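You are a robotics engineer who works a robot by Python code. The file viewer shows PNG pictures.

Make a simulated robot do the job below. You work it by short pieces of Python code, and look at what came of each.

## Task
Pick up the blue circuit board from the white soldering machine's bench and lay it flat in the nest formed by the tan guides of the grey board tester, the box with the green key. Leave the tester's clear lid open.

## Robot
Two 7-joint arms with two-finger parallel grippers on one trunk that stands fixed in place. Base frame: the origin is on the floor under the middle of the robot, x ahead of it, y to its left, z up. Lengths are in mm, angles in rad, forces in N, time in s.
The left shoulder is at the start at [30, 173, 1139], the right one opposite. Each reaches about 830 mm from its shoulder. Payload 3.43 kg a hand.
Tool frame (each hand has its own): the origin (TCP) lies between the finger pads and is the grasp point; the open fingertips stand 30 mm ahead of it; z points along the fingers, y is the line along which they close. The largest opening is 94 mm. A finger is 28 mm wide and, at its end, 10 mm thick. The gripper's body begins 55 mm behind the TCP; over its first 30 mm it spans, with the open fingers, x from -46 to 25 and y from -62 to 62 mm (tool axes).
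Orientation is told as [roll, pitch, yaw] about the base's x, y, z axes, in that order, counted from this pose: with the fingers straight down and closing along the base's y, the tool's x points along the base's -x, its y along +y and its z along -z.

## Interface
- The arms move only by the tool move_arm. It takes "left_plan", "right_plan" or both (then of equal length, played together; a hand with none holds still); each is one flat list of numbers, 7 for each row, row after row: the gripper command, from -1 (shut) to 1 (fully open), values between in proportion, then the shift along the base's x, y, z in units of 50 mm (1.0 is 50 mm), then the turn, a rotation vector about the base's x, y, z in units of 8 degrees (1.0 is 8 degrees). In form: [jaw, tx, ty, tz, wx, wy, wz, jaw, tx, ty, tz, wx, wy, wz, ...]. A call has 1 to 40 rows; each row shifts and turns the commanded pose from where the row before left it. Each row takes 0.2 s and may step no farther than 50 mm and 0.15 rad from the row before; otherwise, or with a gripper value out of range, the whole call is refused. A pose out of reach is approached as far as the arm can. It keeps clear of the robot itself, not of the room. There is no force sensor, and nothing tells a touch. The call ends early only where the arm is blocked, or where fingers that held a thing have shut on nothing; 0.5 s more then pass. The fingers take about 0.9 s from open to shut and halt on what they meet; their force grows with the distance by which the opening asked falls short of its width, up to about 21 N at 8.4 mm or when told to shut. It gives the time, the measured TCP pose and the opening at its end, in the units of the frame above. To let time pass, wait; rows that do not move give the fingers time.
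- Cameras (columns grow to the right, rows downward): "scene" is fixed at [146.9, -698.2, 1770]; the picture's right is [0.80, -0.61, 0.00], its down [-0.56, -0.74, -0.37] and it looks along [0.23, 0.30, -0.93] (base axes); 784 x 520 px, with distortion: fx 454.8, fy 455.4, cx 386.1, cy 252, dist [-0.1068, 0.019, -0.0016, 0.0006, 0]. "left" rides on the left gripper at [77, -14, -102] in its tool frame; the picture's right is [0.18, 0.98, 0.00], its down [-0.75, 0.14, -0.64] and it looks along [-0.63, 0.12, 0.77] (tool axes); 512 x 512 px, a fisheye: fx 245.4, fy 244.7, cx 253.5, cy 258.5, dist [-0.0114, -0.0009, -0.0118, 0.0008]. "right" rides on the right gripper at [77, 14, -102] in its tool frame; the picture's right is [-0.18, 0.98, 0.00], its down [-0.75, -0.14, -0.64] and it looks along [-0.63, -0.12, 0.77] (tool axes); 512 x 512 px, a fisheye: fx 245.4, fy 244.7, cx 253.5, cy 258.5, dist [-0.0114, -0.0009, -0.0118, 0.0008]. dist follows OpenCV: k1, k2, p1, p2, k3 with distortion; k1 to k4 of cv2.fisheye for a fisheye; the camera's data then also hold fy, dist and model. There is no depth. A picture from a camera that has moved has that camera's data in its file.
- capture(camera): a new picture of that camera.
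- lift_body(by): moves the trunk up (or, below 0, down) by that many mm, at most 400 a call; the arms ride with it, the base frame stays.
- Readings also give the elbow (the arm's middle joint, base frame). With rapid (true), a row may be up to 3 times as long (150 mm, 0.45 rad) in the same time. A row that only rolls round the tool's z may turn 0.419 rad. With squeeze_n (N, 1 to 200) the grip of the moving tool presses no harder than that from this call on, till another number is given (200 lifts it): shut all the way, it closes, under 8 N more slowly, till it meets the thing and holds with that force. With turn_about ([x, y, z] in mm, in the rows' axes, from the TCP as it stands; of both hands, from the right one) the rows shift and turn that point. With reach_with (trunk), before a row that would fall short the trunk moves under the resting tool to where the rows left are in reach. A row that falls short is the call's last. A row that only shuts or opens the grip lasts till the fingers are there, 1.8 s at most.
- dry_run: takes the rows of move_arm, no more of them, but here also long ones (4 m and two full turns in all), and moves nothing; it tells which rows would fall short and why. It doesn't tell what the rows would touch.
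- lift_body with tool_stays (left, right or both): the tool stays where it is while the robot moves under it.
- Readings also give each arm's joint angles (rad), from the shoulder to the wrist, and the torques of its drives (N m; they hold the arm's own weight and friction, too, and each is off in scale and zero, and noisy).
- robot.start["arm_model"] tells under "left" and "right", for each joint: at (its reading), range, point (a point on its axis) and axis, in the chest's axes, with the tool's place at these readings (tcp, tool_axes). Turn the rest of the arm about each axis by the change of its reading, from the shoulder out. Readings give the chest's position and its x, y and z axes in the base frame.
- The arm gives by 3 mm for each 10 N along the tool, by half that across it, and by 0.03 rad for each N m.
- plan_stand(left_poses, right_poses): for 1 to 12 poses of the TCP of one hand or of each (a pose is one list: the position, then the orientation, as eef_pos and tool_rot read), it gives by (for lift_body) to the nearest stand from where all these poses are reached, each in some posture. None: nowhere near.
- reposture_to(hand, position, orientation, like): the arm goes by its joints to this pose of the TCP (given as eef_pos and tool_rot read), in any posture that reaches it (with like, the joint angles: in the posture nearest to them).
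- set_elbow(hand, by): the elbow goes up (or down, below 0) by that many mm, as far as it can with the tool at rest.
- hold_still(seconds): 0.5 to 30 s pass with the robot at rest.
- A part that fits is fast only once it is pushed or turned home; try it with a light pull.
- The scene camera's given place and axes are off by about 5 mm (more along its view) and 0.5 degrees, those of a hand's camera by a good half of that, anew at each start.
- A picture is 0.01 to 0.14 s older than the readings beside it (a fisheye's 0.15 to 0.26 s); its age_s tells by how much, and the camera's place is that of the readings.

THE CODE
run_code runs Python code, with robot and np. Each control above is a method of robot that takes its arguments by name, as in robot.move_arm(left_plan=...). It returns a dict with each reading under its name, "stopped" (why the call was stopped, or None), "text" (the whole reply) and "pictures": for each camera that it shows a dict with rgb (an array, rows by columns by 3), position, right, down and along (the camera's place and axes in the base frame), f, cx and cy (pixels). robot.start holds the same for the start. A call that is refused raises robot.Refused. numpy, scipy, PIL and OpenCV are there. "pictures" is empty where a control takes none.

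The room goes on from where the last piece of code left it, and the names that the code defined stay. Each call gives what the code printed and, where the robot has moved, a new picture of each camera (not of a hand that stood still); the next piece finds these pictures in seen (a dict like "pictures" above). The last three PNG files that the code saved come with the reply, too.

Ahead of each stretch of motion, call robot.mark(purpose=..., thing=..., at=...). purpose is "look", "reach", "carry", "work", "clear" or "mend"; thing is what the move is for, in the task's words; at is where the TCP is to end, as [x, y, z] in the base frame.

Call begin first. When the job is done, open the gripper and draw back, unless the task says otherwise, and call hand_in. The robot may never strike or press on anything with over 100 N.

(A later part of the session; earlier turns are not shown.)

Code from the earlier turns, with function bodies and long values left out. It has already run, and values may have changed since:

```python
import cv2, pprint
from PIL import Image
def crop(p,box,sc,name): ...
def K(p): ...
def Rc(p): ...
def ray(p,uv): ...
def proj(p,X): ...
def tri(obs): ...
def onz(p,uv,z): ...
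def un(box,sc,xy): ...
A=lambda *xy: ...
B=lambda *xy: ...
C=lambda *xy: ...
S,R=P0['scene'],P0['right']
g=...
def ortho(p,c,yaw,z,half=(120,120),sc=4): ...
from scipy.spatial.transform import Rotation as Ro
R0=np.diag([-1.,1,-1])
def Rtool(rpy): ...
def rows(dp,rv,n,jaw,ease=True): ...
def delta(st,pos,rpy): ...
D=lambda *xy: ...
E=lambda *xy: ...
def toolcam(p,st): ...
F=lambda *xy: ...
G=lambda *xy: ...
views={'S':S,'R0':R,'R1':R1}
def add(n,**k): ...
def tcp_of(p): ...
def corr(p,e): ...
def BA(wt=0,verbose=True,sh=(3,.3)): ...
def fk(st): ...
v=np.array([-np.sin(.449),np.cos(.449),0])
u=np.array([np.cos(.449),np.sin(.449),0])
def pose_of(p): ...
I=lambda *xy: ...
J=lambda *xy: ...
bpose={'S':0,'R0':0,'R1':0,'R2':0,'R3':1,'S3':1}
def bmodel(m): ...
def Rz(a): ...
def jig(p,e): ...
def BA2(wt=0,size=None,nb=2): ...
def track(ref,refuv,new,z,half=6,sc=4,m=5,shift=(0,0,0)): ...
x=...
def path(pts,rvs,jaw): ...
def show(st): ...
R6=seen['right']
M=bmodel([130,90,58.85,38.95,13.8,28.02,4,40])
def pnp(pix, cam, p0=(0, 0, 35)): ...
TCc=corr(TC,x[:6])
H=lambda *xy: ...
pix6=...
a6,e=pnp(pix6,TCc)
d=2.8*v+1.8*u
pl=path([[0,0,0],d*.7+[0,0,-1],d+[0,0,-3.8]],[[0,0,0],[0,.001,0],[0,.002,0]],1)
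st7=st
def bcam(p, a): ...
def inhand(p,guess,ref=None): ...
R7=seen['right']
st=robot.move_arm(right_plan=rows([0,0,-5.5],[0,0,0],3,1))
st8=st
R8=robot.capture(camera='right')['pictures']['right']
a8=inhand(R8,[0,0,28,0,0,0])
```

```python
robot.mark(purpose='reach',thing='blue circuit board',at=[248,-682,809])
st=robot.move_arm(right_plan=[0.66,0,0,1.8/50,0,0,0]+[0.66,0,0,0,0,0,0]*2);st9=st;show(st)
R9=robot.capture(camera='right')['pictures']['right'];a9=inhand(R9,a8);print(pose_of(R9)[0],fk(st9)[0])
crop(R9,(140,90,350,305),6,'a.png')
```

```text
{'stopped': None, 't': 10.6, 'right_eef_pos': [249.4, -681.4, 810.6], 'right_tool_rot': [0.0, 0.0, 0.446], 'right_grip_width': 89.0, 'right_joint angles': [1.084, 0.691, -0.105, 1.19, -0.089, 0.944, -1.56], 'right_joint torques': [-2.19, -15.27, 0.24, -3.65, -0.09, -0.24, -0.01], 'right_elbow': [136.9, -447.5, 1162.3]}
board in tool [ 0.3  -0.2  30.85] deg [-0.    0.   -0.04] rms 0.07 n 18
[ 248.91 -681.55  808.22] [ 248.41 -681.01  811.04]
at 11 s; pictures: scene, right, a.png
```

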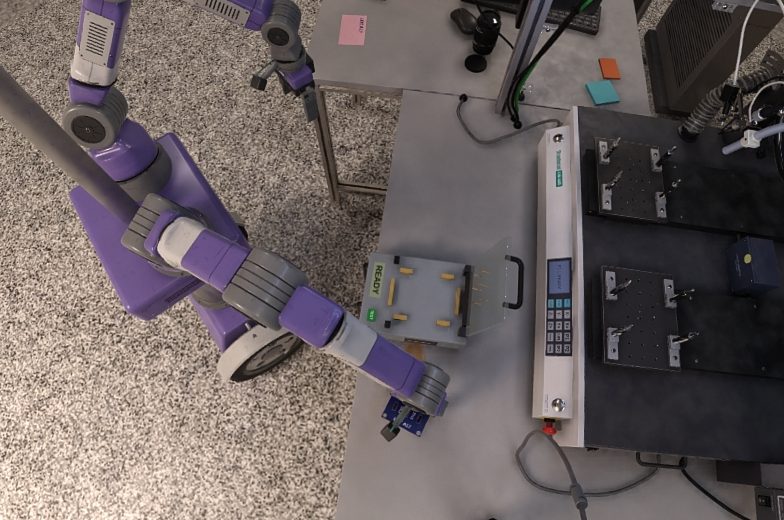

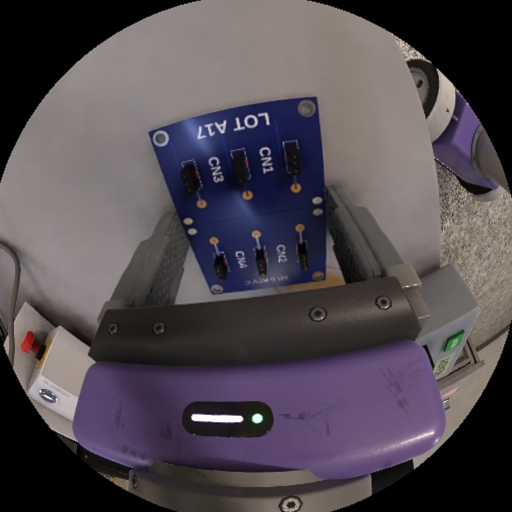

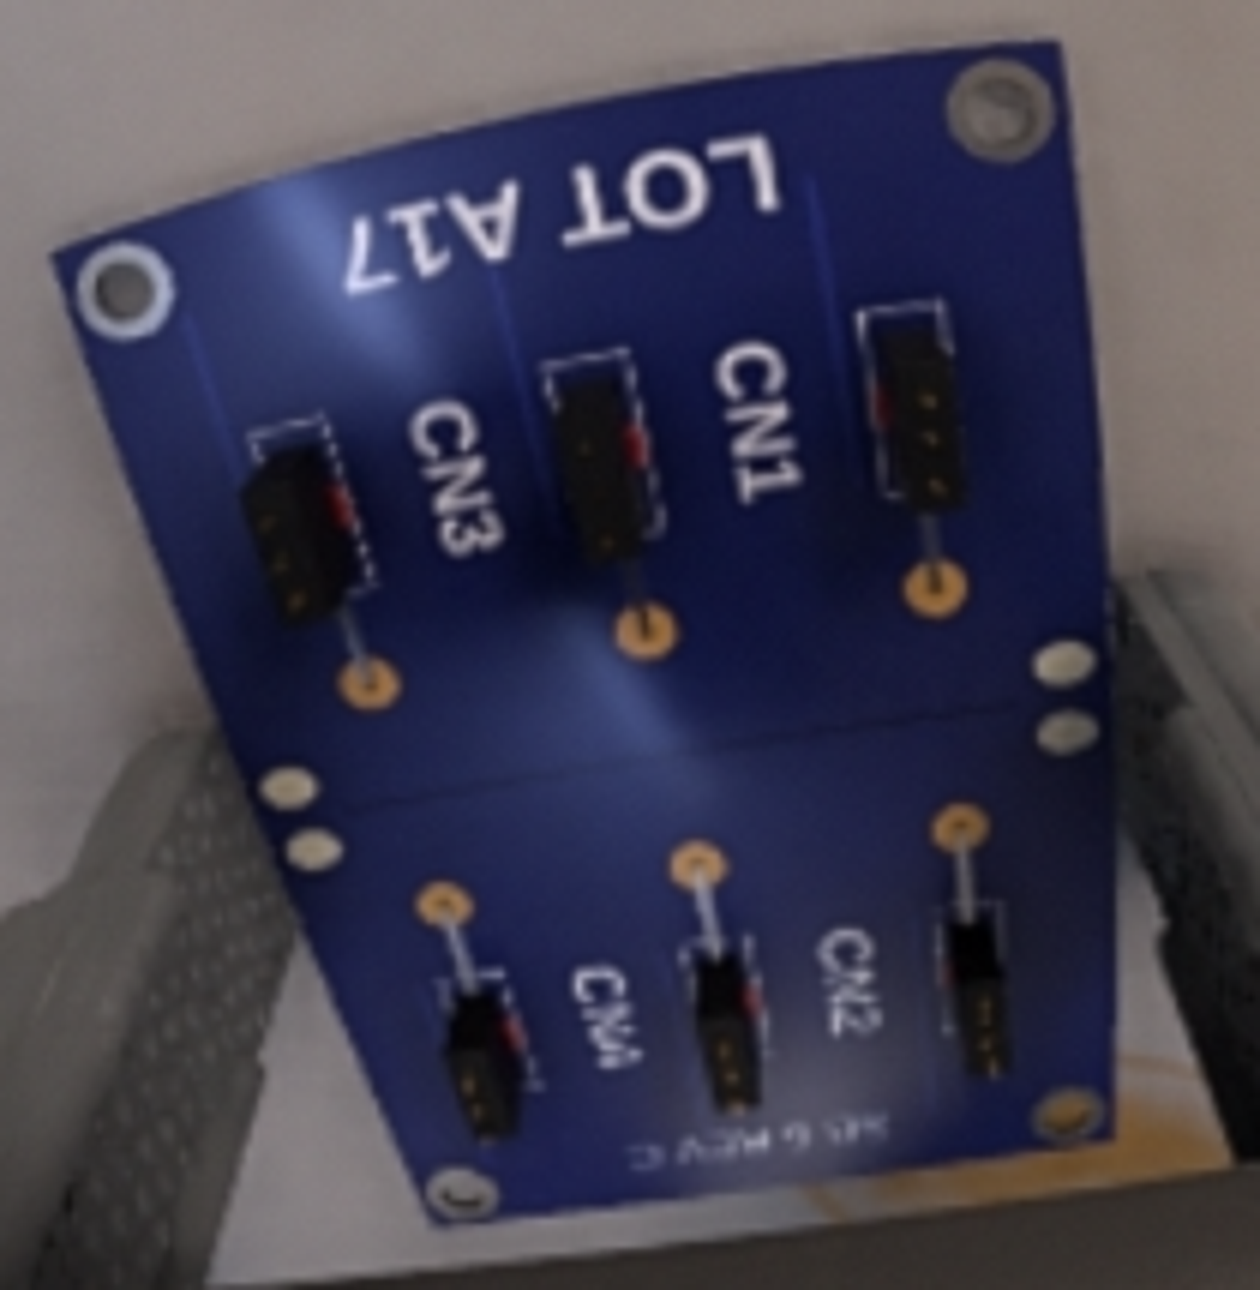

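```python
xh=x.copy()
TIP=np.array([[14,-48,30],[-14,-48,30],[14,48,30],[-14,48,30.]])
x,X,cv=BA2(0.5,(130,90));print(X)
gc={k:np.array([onz(cv['S'],A(*c),846) for c in w]).mean(0) for k,w in g.items()};print(gc)
nc=np.mean(list(gc.values()),0);d=gc['B']-gc['F']+gc['BL']+gc['BR']-gc['FL']-gc['FR'];d2=gc['FL']+gc['BL']-gc['FR']-gc['BR']
print(nc,np.degrees(np.arctan2(d[1],d[0])),np.degrees(np.arctan2(d2[1],d2[0]))-90)
ny=np.radians(-45.3)
def grid(im,half,sc,rect=(65,45)):
    im=im.copy();c=(half[0]*sc,half[1]*sc)
    cv2.rectangle(im,(int(c[0]-rect[0]*sc),int(c[1]-rect[1]*sc)),(int(c[0]+rect[0]*sc),int(c[1]+rect[1]*sc)),(255,0,0),1);return im
Image.fromarray(grid(ortho(cv['S'],nc,ny,846,(130,95),5),(130,95),5)).save('a.png')
Image.fromarray(np.vstack([grid(ortho(cv[k],nc,ny,846,(130,95),3),(130,95),3) for k in('R0','R3')])).save('b.png')
def tf(P): return Rz(-ny)@(np.array(P)-[nc[0],nc[1],0])
for z in (980,1000,1020): print(z,[tf(onz(cv['S'],A(*c),z)) for c in [(975,37),(955,552)]])
print([tf(onz(cv['S'],A(*c),868)) for c in [(700,610),(735,235),(720,420),(730,637),(765,215)]])
for z in (910,930,950): print(z,[tf(onz(cv['S'],A(*c),z)) for c in [(765,350),(808,326)]])
print(tf([248,-682,810]))
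```

```text
hand [ 1.24  0.85  2.72 -0.11  0.03 -0.04] scene [ 3.6  -3.33 -3.45  0.06  0.39 -0.28] z 780.5 +- 1.6 cost 47.5
{'S': 0.23, 'R0': 0.29, 'R1': 0.19, 'R2': 0.12, 'R3': 0.21, 'S3': 0.09, 'R6': 0.11, 'tip': 0.44} [('tip', 1, array([0.19, 1.02]))]
model [130.04  90.1   58.83  38.99  13.81  28.04   4.    39.99] poses [[ 283.92 -742.91   25.91]
 [ 246.57 -683.5    25.67]]
jig [ 0.01 -0.15  0.81 -0.29  0.18  0.7 ]
{'test': array([ 273.68, -497.69,  843.43]), 'ctop': array([ 234.4 , -504.57,  837.28]), 'cbot': array([ 234.64, -503.07,  784.17]), 'rd0': array([ 294.43, -460.99,  839.68]), 'rd1': array([ 310.26, -476.97,  839.18]), 'rd2': array([ 367.39, -420.11,  839.16]), 'rd3': array([ 351.15, -405.19,  841.02])}
{'FL': array([ 392.36, -464.09,  846.  ]), 'BL': array([ 455.66, -527.88,  846.  ]), 'FR': array([ 319.24, -537.26,  846.  ]), 'BR': array([ 382.64, -601.26,  846.  ]), 'F': array([ 337.72, -482.57,  846.  ]), 'B': array([ 436.77, -583.9 ,  846.  ])}
[ 387.4  -532.83  846.  ] -45.424031846176845 -44.92364279723483
980 [array([138.76, 101.49, 980.  ]), array([140.53, -68.46, 980.  ])]
1000 [array([ 134.05,   91.76, 1000.  ]), array([ 135.78,  -73.91, 1000.  ])]
1020 [array([ 129.34,   82.03, 1020.  ]), array([ 131.02,  -79.36, 1020.  ])]
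[array([ 81.95, -69.85, 868.  ]), array([ 82.98,  66.15, 868.  ]), array([ 83.15,  -2.51, 868.  ]), array([ 92.81, -77.64, 868.  ]), array([ 93.05,  75.25, 868.  ])]
910 [array([ 90.05,  10.65, 910.  ]), array([103.79,  21.09, 910.  ])]
930 [array([ 86.85,   3.81, 930.  ]), array([100.27,  14.01, 930.  ])]
950 [array([ 83.65,  -3.03, 950.  ]), array([ 96.75,   6.92, 950.  ])]
[   7.98 -204.01  810.  ]
at 11 s; pictures: a.png, b.png
```

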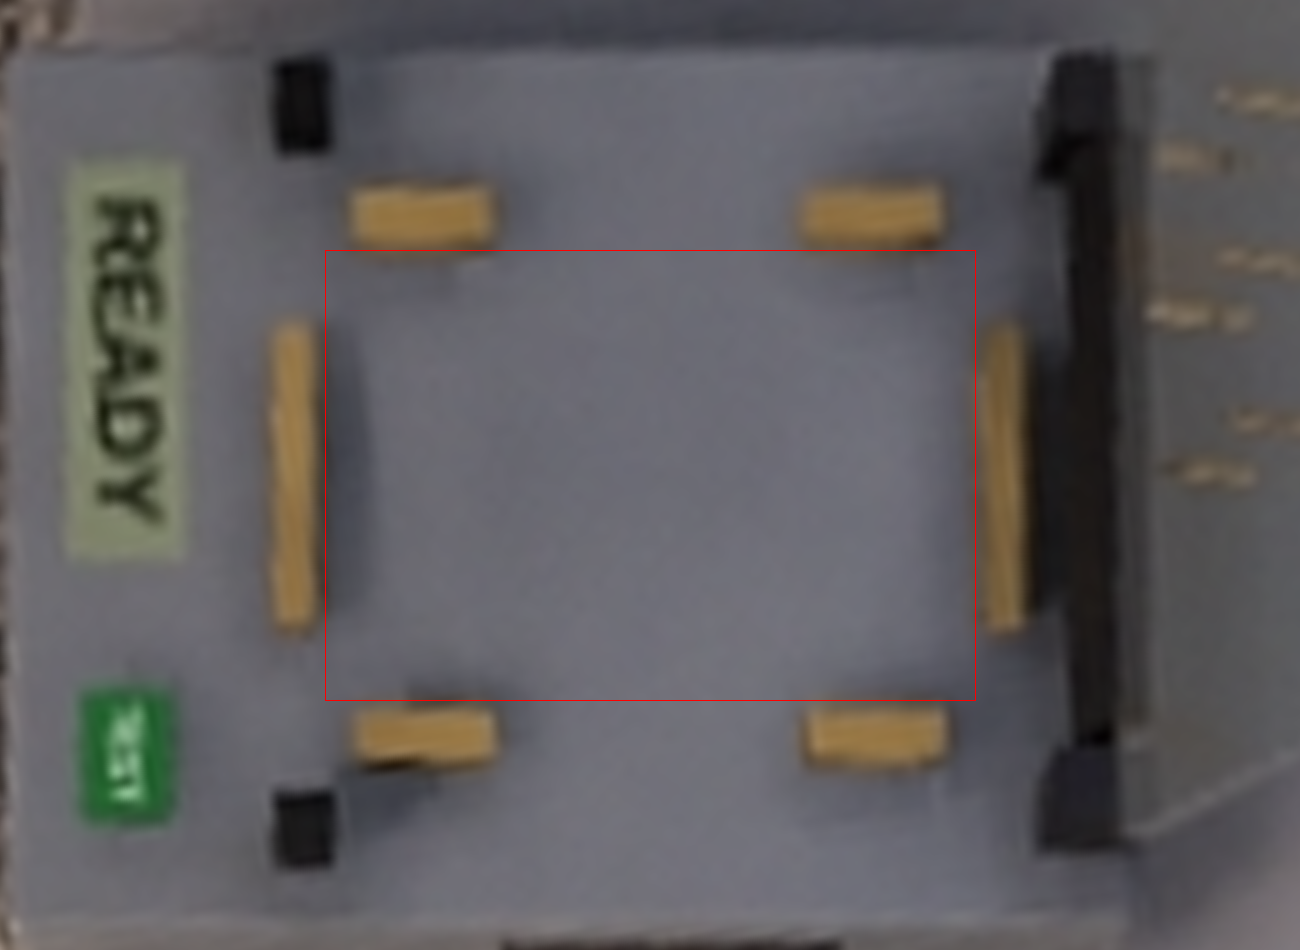

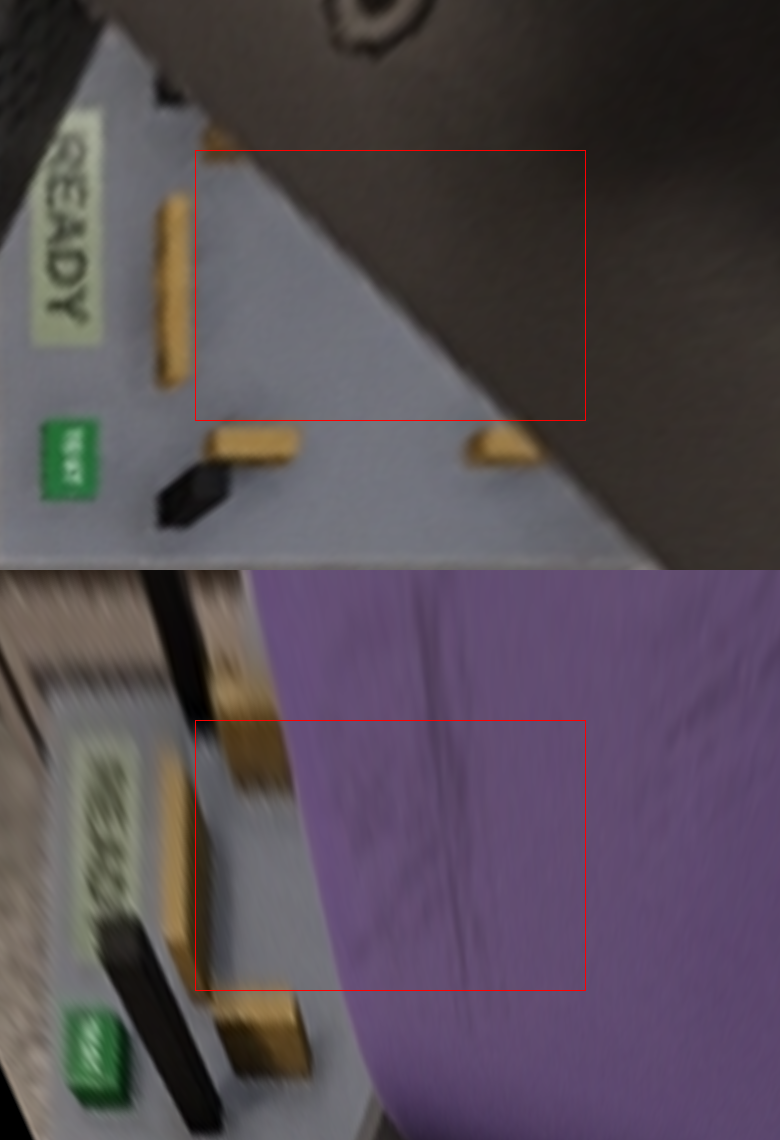

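```python
robot.mark(purpose='carry',thing='blue circuit board',at=[248,-682,833])
st=robot.move_arm(right_plan=rows([0,0,25],[0,0,0],4,0.66));st10=st;show(st)
R10=robot.capture(camera='right')['pictures']['right'];a10=inhand(R10,a9);print(pose_of(R10)[0],fk(st10)[0])
```

```text
{'stopped': None, 't': 11.8, 'right_eef_pos': [247.5, -681.0, 832.5], 'right_tool_rot': [0.0, -0.002, 0.446], 'right_grip_width': 88.9, 'right_joint angles': [1.077, 0.648, -0.105, 1.196, -0.091, 0.981, -1.56], 'right_joint torques': [-2.73, -17.9, 0.66, -5.9, 0.01, 0.15, -0.04], 'right_elbow': [130.7, -437.6, 1172.1]}
board in tool [ 0.31 -0.26 30.74] deg [ 0.06 -0.06  0.06] rms 0.10 n 14
[ 248.78 -681.53  831.97] [ 248.37 -680.49  831.25]
at 12 s; pictures: scene, right
```

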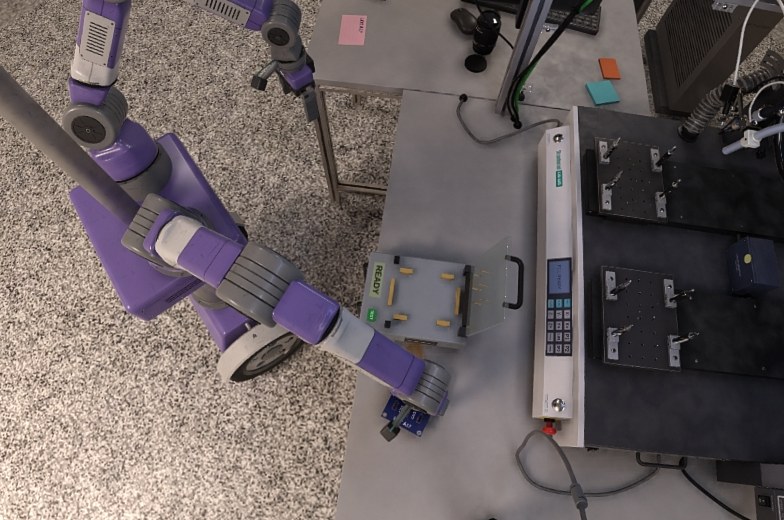

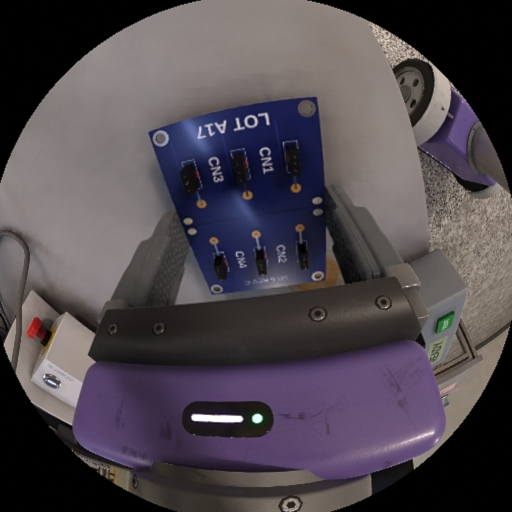

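```python
from scipy.interpolate import PchipInterpolator
def ft(P): return Rz(ny)@np.array(P,float)+[nc[0],nc[1],0]
p0=tf([248.2,-681.5,832.2])
W=np.array([p0,[2,-200,885],[-10,-172,916],[-20,-120,924],[-16,-55,923],[-6,-12,914],[-2,0,896]])
L=np.r_[0,np.cumsum(np.linalg.norm(np.diff(W,axis=0),axis=1))];L/=L[-1]
n=18;t=np.linspace(0,1,n+1);s=.7*(1-np.cos(np.pi*t))/2+.3*t
Pt=PchipInterpolator(L,W)(s);w=np.clip((s-.08)/(.92-.08),0,1);w=.4*(1-np.cos(np.pi*w))/2+.6*w
dy=ny-.4465
for P,ww in zip(Pt,w):
    cs=np.array([Rz(.4465+dy*ww-ny)@M['bc%d'%i]+P for i in range(4)]);print(P,'amax %.0f bmax %.0f'%(cs[:,0].max(),cs[:,1].max()))
pl=path([ft(P) for P in Pt],np.outer(w,[0,0,dy]),0.66)
dr=robot.dry_run(right_plan=pl)['text'];print(dr)
if dr.startswith('every row'):
    robot.mark(purpose='carry',thing='blue circuit board',at=[float(a) for a in ft(W[-1]).round()])
    st=robot.move_arm(right_plan=pl);st11=st;show(st)
```

```text
[   7.76 -203.52  832.2 ] amax 72 bmax -127
[   7.57 -203.46  839.21] amax 71 bmax -127
[   6.97 -203.2   849.17] amax 71 bmax -127
[   5.74 -202.53  861.47] amax 70 bmax -126
[   3.74 -201.27  875.27] amax 71 bmax -124
[   0.92 -198.68  889.77] amax 71 bmax -120
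[  -4.51 -187.45  905.73] amax 68 bmax -108
[ -10.29 -170.99  916.33] amax 66 bmax -92
[ -15.55 -151.6   920.99] amax 63 bmax -74
[ -19.53 -129.1   923.71] amax 60 bmax -55
[ -19.8  -107.25  923.96] amax 59 bmax -37
[-18.7  -85.78 923.72] amax 58 bmax -21
[-17.02 -65.44 923.29] amax 57 bmax -7
[-14.82 -46.71 922.47] amax 56 bmax 7
[-10.88 -29.21 919.72] amax 57 bmax 20
[ -7.16 -15.94 915.77] amax 59 bmax 30
[ -4.73  -7.79 910.39] amax 60 bmax 37
[ -3.07  -2.8  902.32] amax 62 bmax 42
[ -2.  -0. 896.] amax 63 bmax 45
every row is in reach
{'stopped': None, 't': 15.9, 'right_eef_pos': [386.0, -530.4, 896.3], 'right_tool_rot': [-0.001, -0.002, -0.789], 'right_grip_width': 88.9, 'right_joint angles': [0.489, 0.49, -0.321, 1.459, -0.126, 0.972, 0.091], 'right_joint torques': [-3.75, -14.14, 0.91, -5.28, 0.06, -0.01, -0.06], 'right_elbow': [182.6, -354.8, 1237.5]}
at 16 s; pictures: scene, right
```

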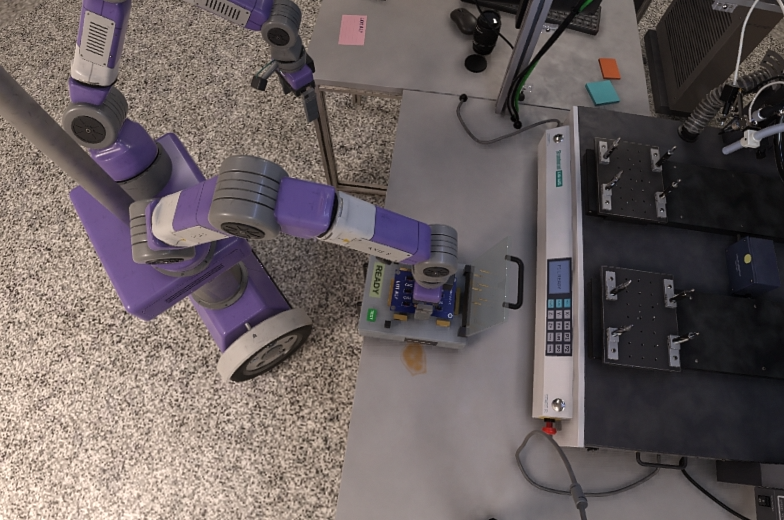

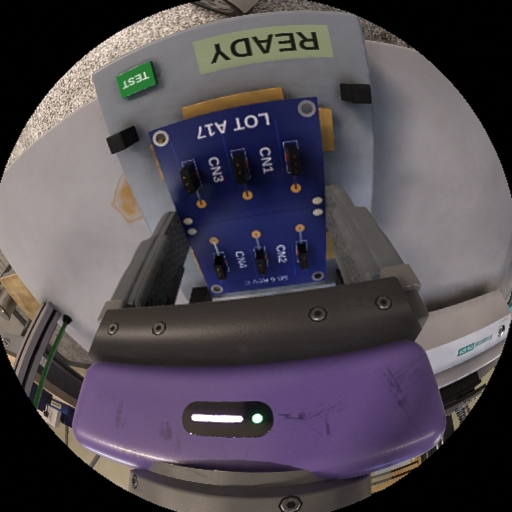

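```python
R11=seen['right'];S11=seen['scene'];a11=inhand(R11,a10);print(tf(pose_of(R11)[0]),np.degrees(pose_of(R11)[1]),tf(fk(st11)[0]),np.degrees(fk(st11)[1]))
bc11=bcam(R11,a11);print(bc11['position'])
Image.fromarray(grid(ortho(bc11,(0,0),0,-22,(130,95),5),(130,95),5)).save('a.png')
crop(R11,(85,5,385,205),5,'b.png')
```

```text
board in tool [ 0.38 -0.21 30.63] deg [-0.27  0.06 -0.01] rms 0.09 n 12
[ -2.67   0.07 894.18] [ -0.12  -0.11 -45.32] [ -3.28   1.76 895.45] [ -0.04  -0.13 -45.19]
[-73.    15.19 128.61]
at 16 s; pictures: a.png, b.png
```

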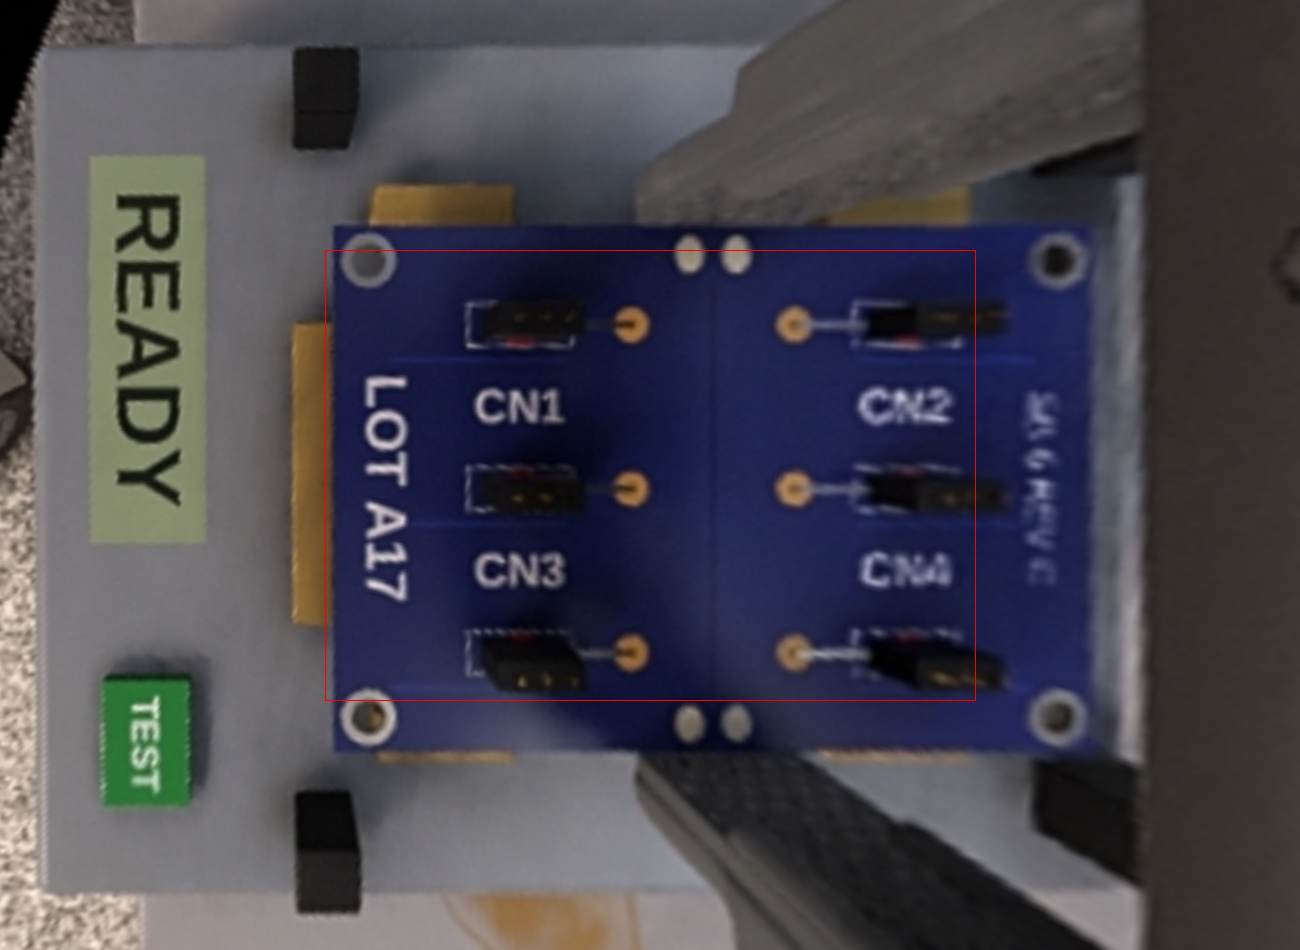

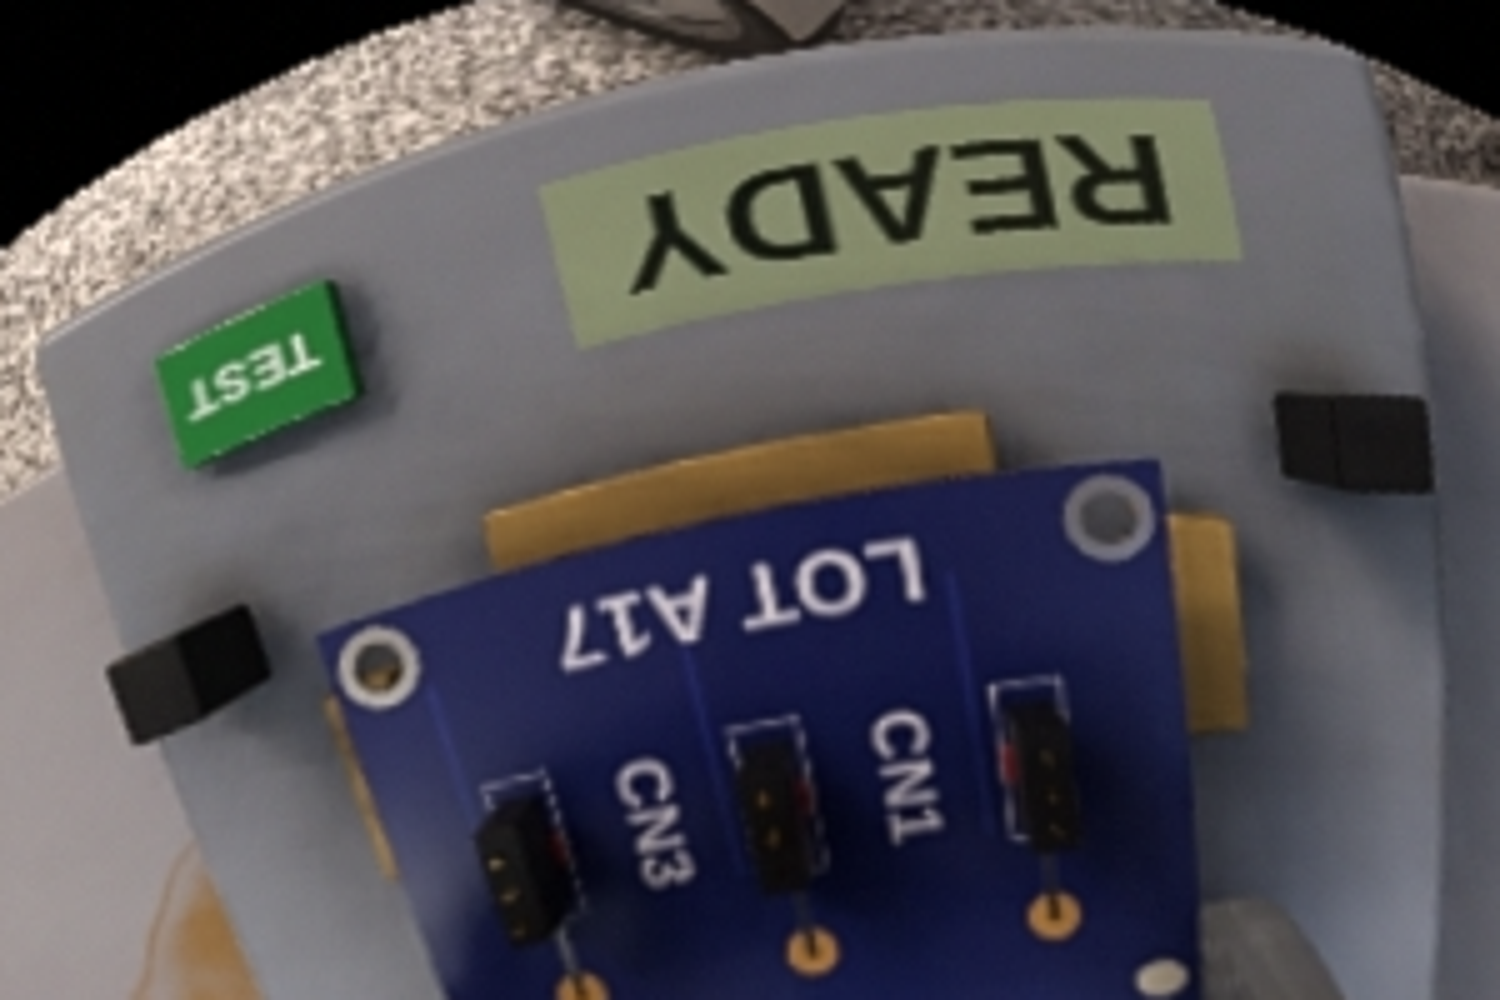

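```python
d=Rz(ny)@[4.0,.3,0]
pl=path([[0,0,0],d*.4+[0,0,-3.5],d*.85+[0,0,-11],d+[0,0,-16.5]],np.outer([0,.4,.85,1],[.001,.002,.002]),0.66)
robot.mark(purpose='carry',thing='blue circuit board',at=[389,-533,869])
st=robot.move_arm(right_plan=pl);st12=st;show(st)
R12=robot.capture(camera='right')['pictures']['right'];a12=inhand(R12,a11);print(tf(pose_of(R12)[0]),tf(fk(st12)[0]))
Image.fromarray(grid(ortho(bcam(R12,a12),(0,0),0,-5.5,(100,80),7),(100,80),7)).save('a.png')
```

```text
{'stopped': None, 't': 16.9, 'right_eef_pos': [390.7, -533.4, 878.7], 'right_tool_rot': [-0.001, -0.002, -0.789], 'right_grip_width': 88.9, 'right_joint angles': [0.504, 0.532, -0.318, 1.442, -0.115, 0.946, 0.084], 'right_joint torques': [-4.57, -15.26, 0.56, -5.08, -0.07, -0.02, 0.02], 'right_elbow': [192.2, -359.6, 1229.0]}
board in tool [ 0.35 -0.24 30.71] deg [-0.41  0.05 -0.06] rms 0.09 n 13
[  3.12   1.88 878.5 ] [  2.27   2.61 878.55]
at 17 s; pictures: scene, right, a.png
```

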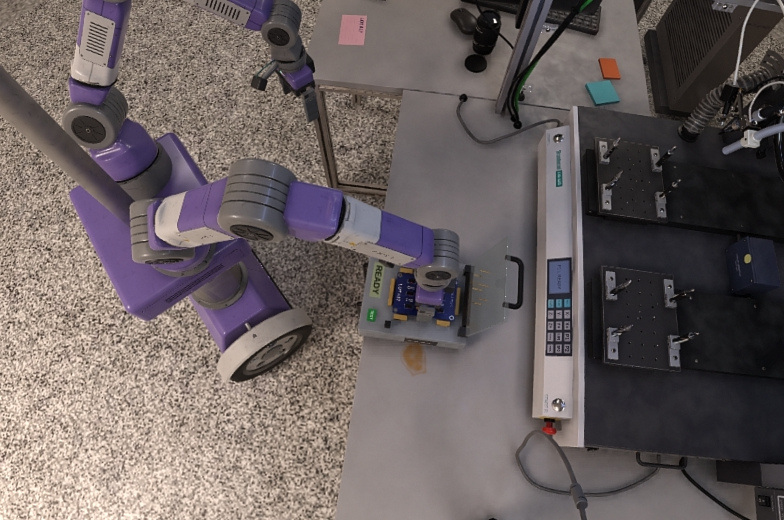

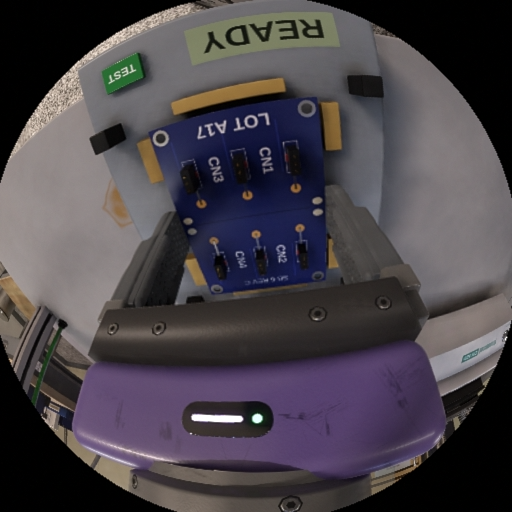

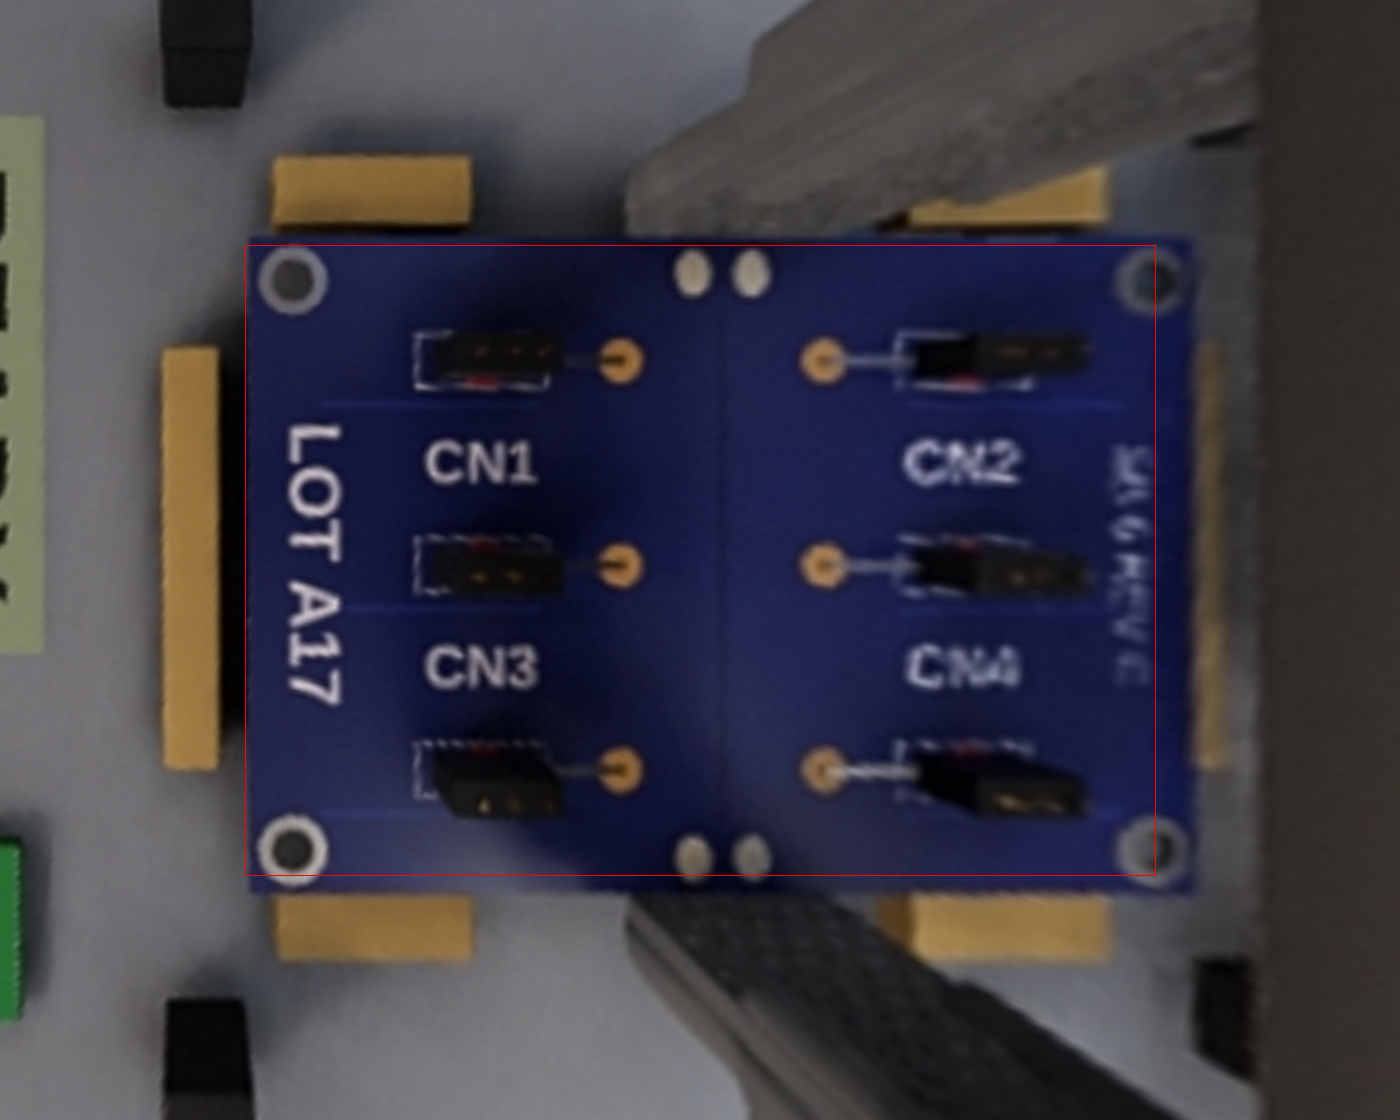

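```python
d=Rz(ny)@[-1.0,0,0]
pl=path([[0,0,0],d*.7+[0,0,-2.5],d+[0,0,-6],d+[0,0,-9],d+[0,0,-10.5]],np.zeros((5,3)),0.66)
robot.mark(purpose='carry',thing='blue circuit board',at=[390,-533,868])
st=robot.move_arm(right_plan=pl);st13=st;show(st)
R13=robot.capture(camera='right')['pictures']['right'];a13=inhand(R13,a12);print(tf(pose_of(R13)[0]),tf(fk(st13)[0]))
Image.fromarray(grid(ortho(bcam(R13,a13),(0,0),0,5,(100,80),7),(100,80),7)).save('a.png')
```

```text
{'stopped': None, 't': 18.1, 'right_eef_pos': [389.0, -532.3, 869.5], 'right_tool_rot': [0.0, -0.004, -0.789], 'right_grip_width': 88.9, 'right_joint angles': [0.511, 0.543, -0.316, 1.456, -0.112, 0.918, 0.082], 'right_joint torques': [-3.61, -14.13, 1.0, -3.81, 0.06, 0.28, -0.07], 'right_elbow': [195.6, -363.7, 1228.8]}
board in tool [ 0.39 -0.19 30.58] deg [-0.1   0.21  0.07] rms 0.11 n 15
[  1.46   1.93 869.65] [  1.13   2.4  869.19]
at 18 s; pictures: scene, right, a.png
```

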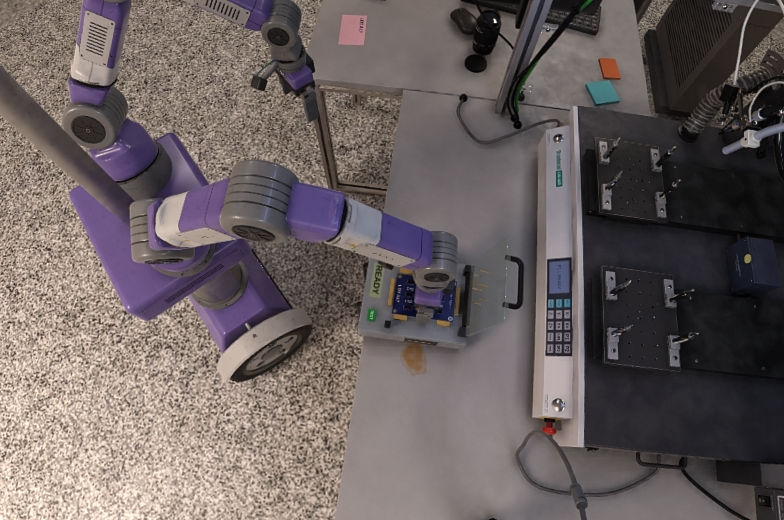

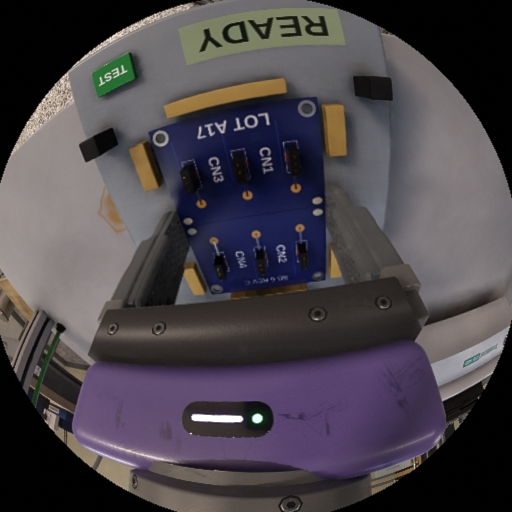

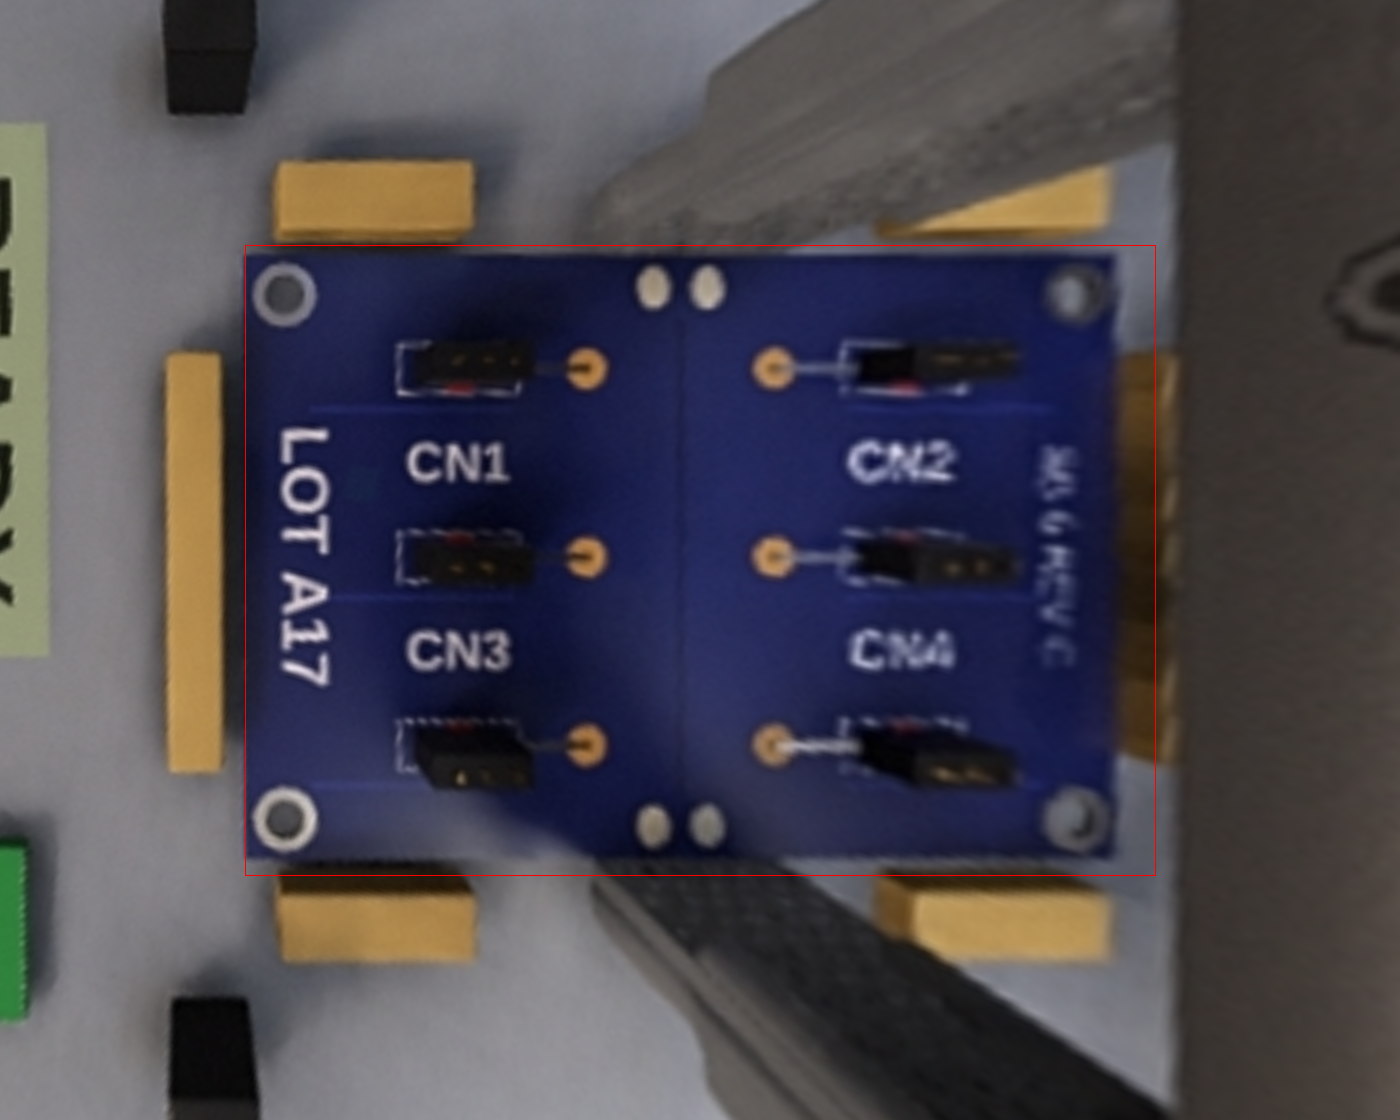

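```python
e=Rz(ny)@[-1,0,0]
robot.mark(purpose='clear',thing='blue circuit board',at=[float(a) for a in (np.array([389,-532,868])+70*e+[0,0,125]).round()])
st=robot.move_arm(right_plan=[1,0,0,0,0,0,0]);show(st)
if st['right_grip_width']>92.5:
    zz=[0,4,14,34,62,90,110,121,125];bb=[0,0,0,1,8,25,46,63,70]
    st=robot.move_arm(right_plan=path([b*e+[0,0,z] for b,z in zip(bb,zz)],np.zeros((9,3)),1));show(st)
```

```text
{'stopped': None, 't': 18.9, 'right_eef_pos': [388.8, -532.1, 869.4], 'right_tool_rot': [0.0, -0.004, -0.789], 'right_grip_width': 94.1, 'right_joint angles': [0.511, 0.543, -0.316, 1.456, -0.112, 0.92, 0.082], 'right_joint torques': [-3.63, -13.54, 0.92, -4.61, -0.01, 0.08, -0.04], 'right_elbow': [195.6, -363.7, 1228.8]}
{'stopped': None, 't': 21.0, 'right_eef_pos': [339.8, -484.0, 993.5], 'right_tool_rot': [0.0, -0.004, -0.789], 'right_grip_width': 94.1, 'right_joint angles': [0.347, 0.169, -0.337, 1.656, -0.243, 1.11, 0.201], 'right_joint torques': [-2.71, -10.44, 1.73, -5.65, 0.08, 0.14, -0.1], 'right_elbow': [109.8, -320.3, 1297.7]}
at 21 s; pictures: scene, right
```

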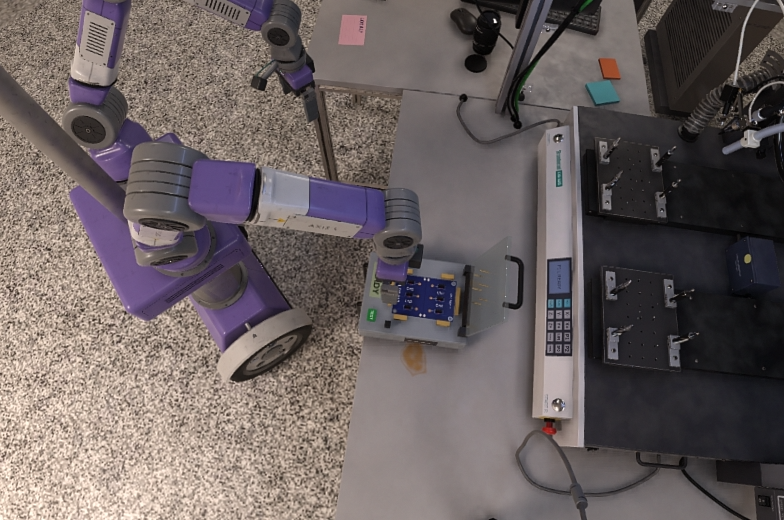

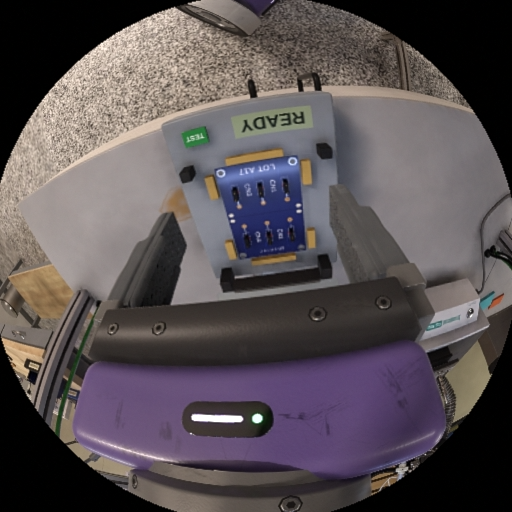

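```python
Rf=seen['right'];Sf=seen['scene']
crop(Rf,(165,100,345,300),6,'a.png')
Image.fromarray(np.vstack([cv2.resize(p['rgb'][225:360,345:545],None,fx=4,fy=4,interpolation=cv2.INTER_CUBIC) for p in (S,Sf)])).save('b.png')
af=inhand(Rf,[-69,0,155,0,0,0])
```

```text
board in tool [-68.52   1.57 153.91] deg [-0.03  0.08  0.03] rms 0.13 n 12
at 21 s; pictures: a.png, b.png
```

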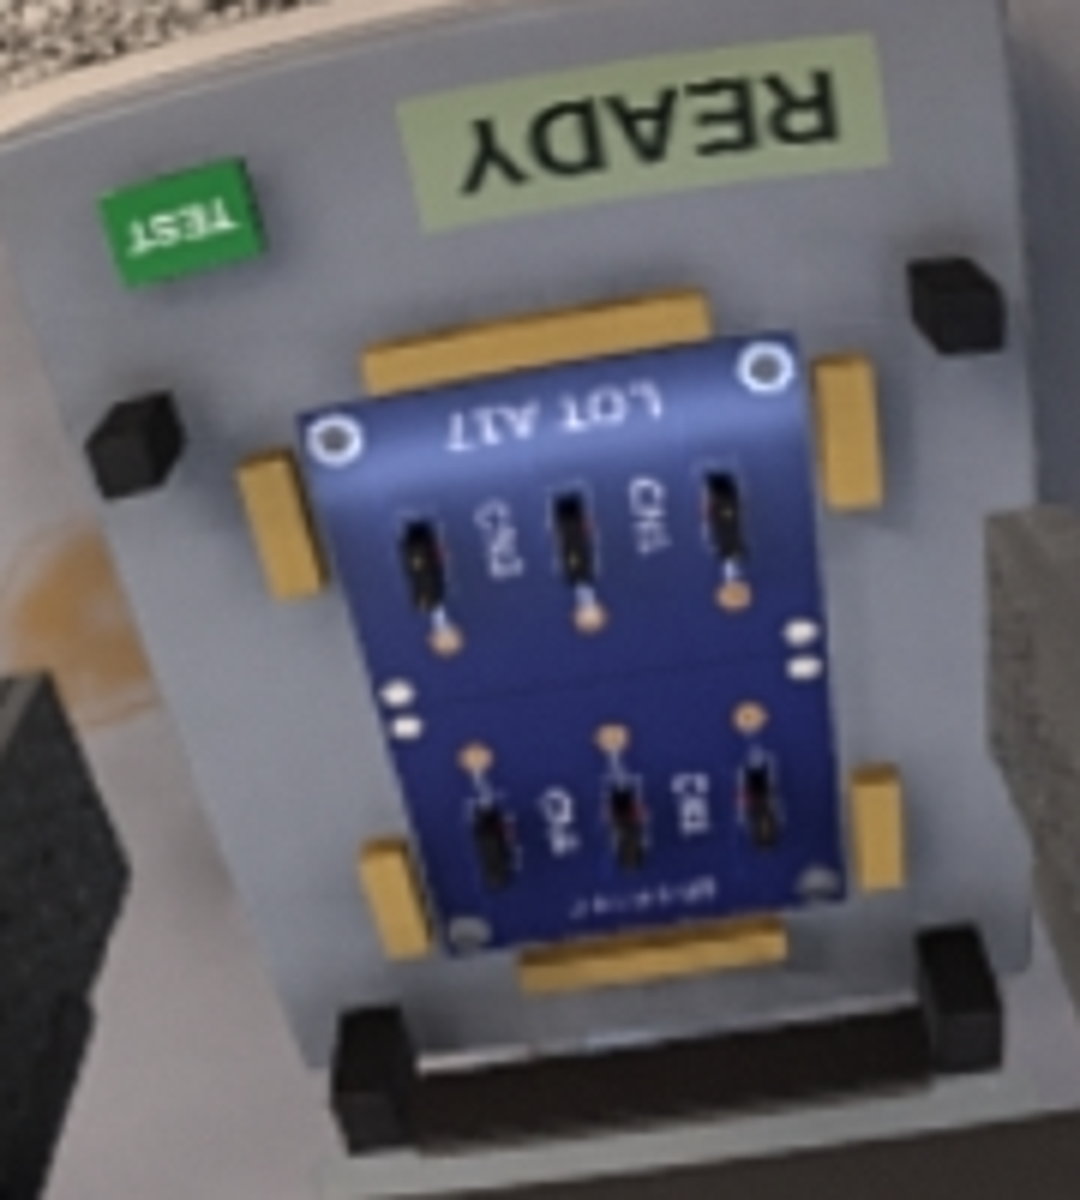

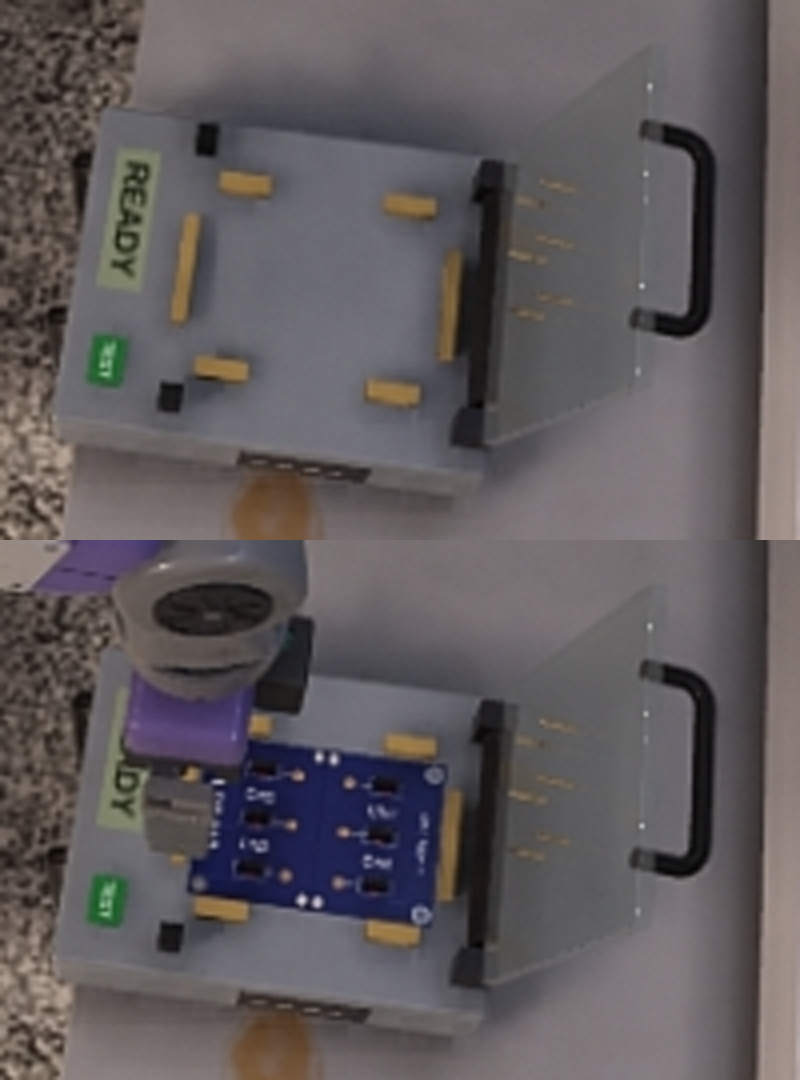

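Request:
hand_in()

```text
Handed in.
```

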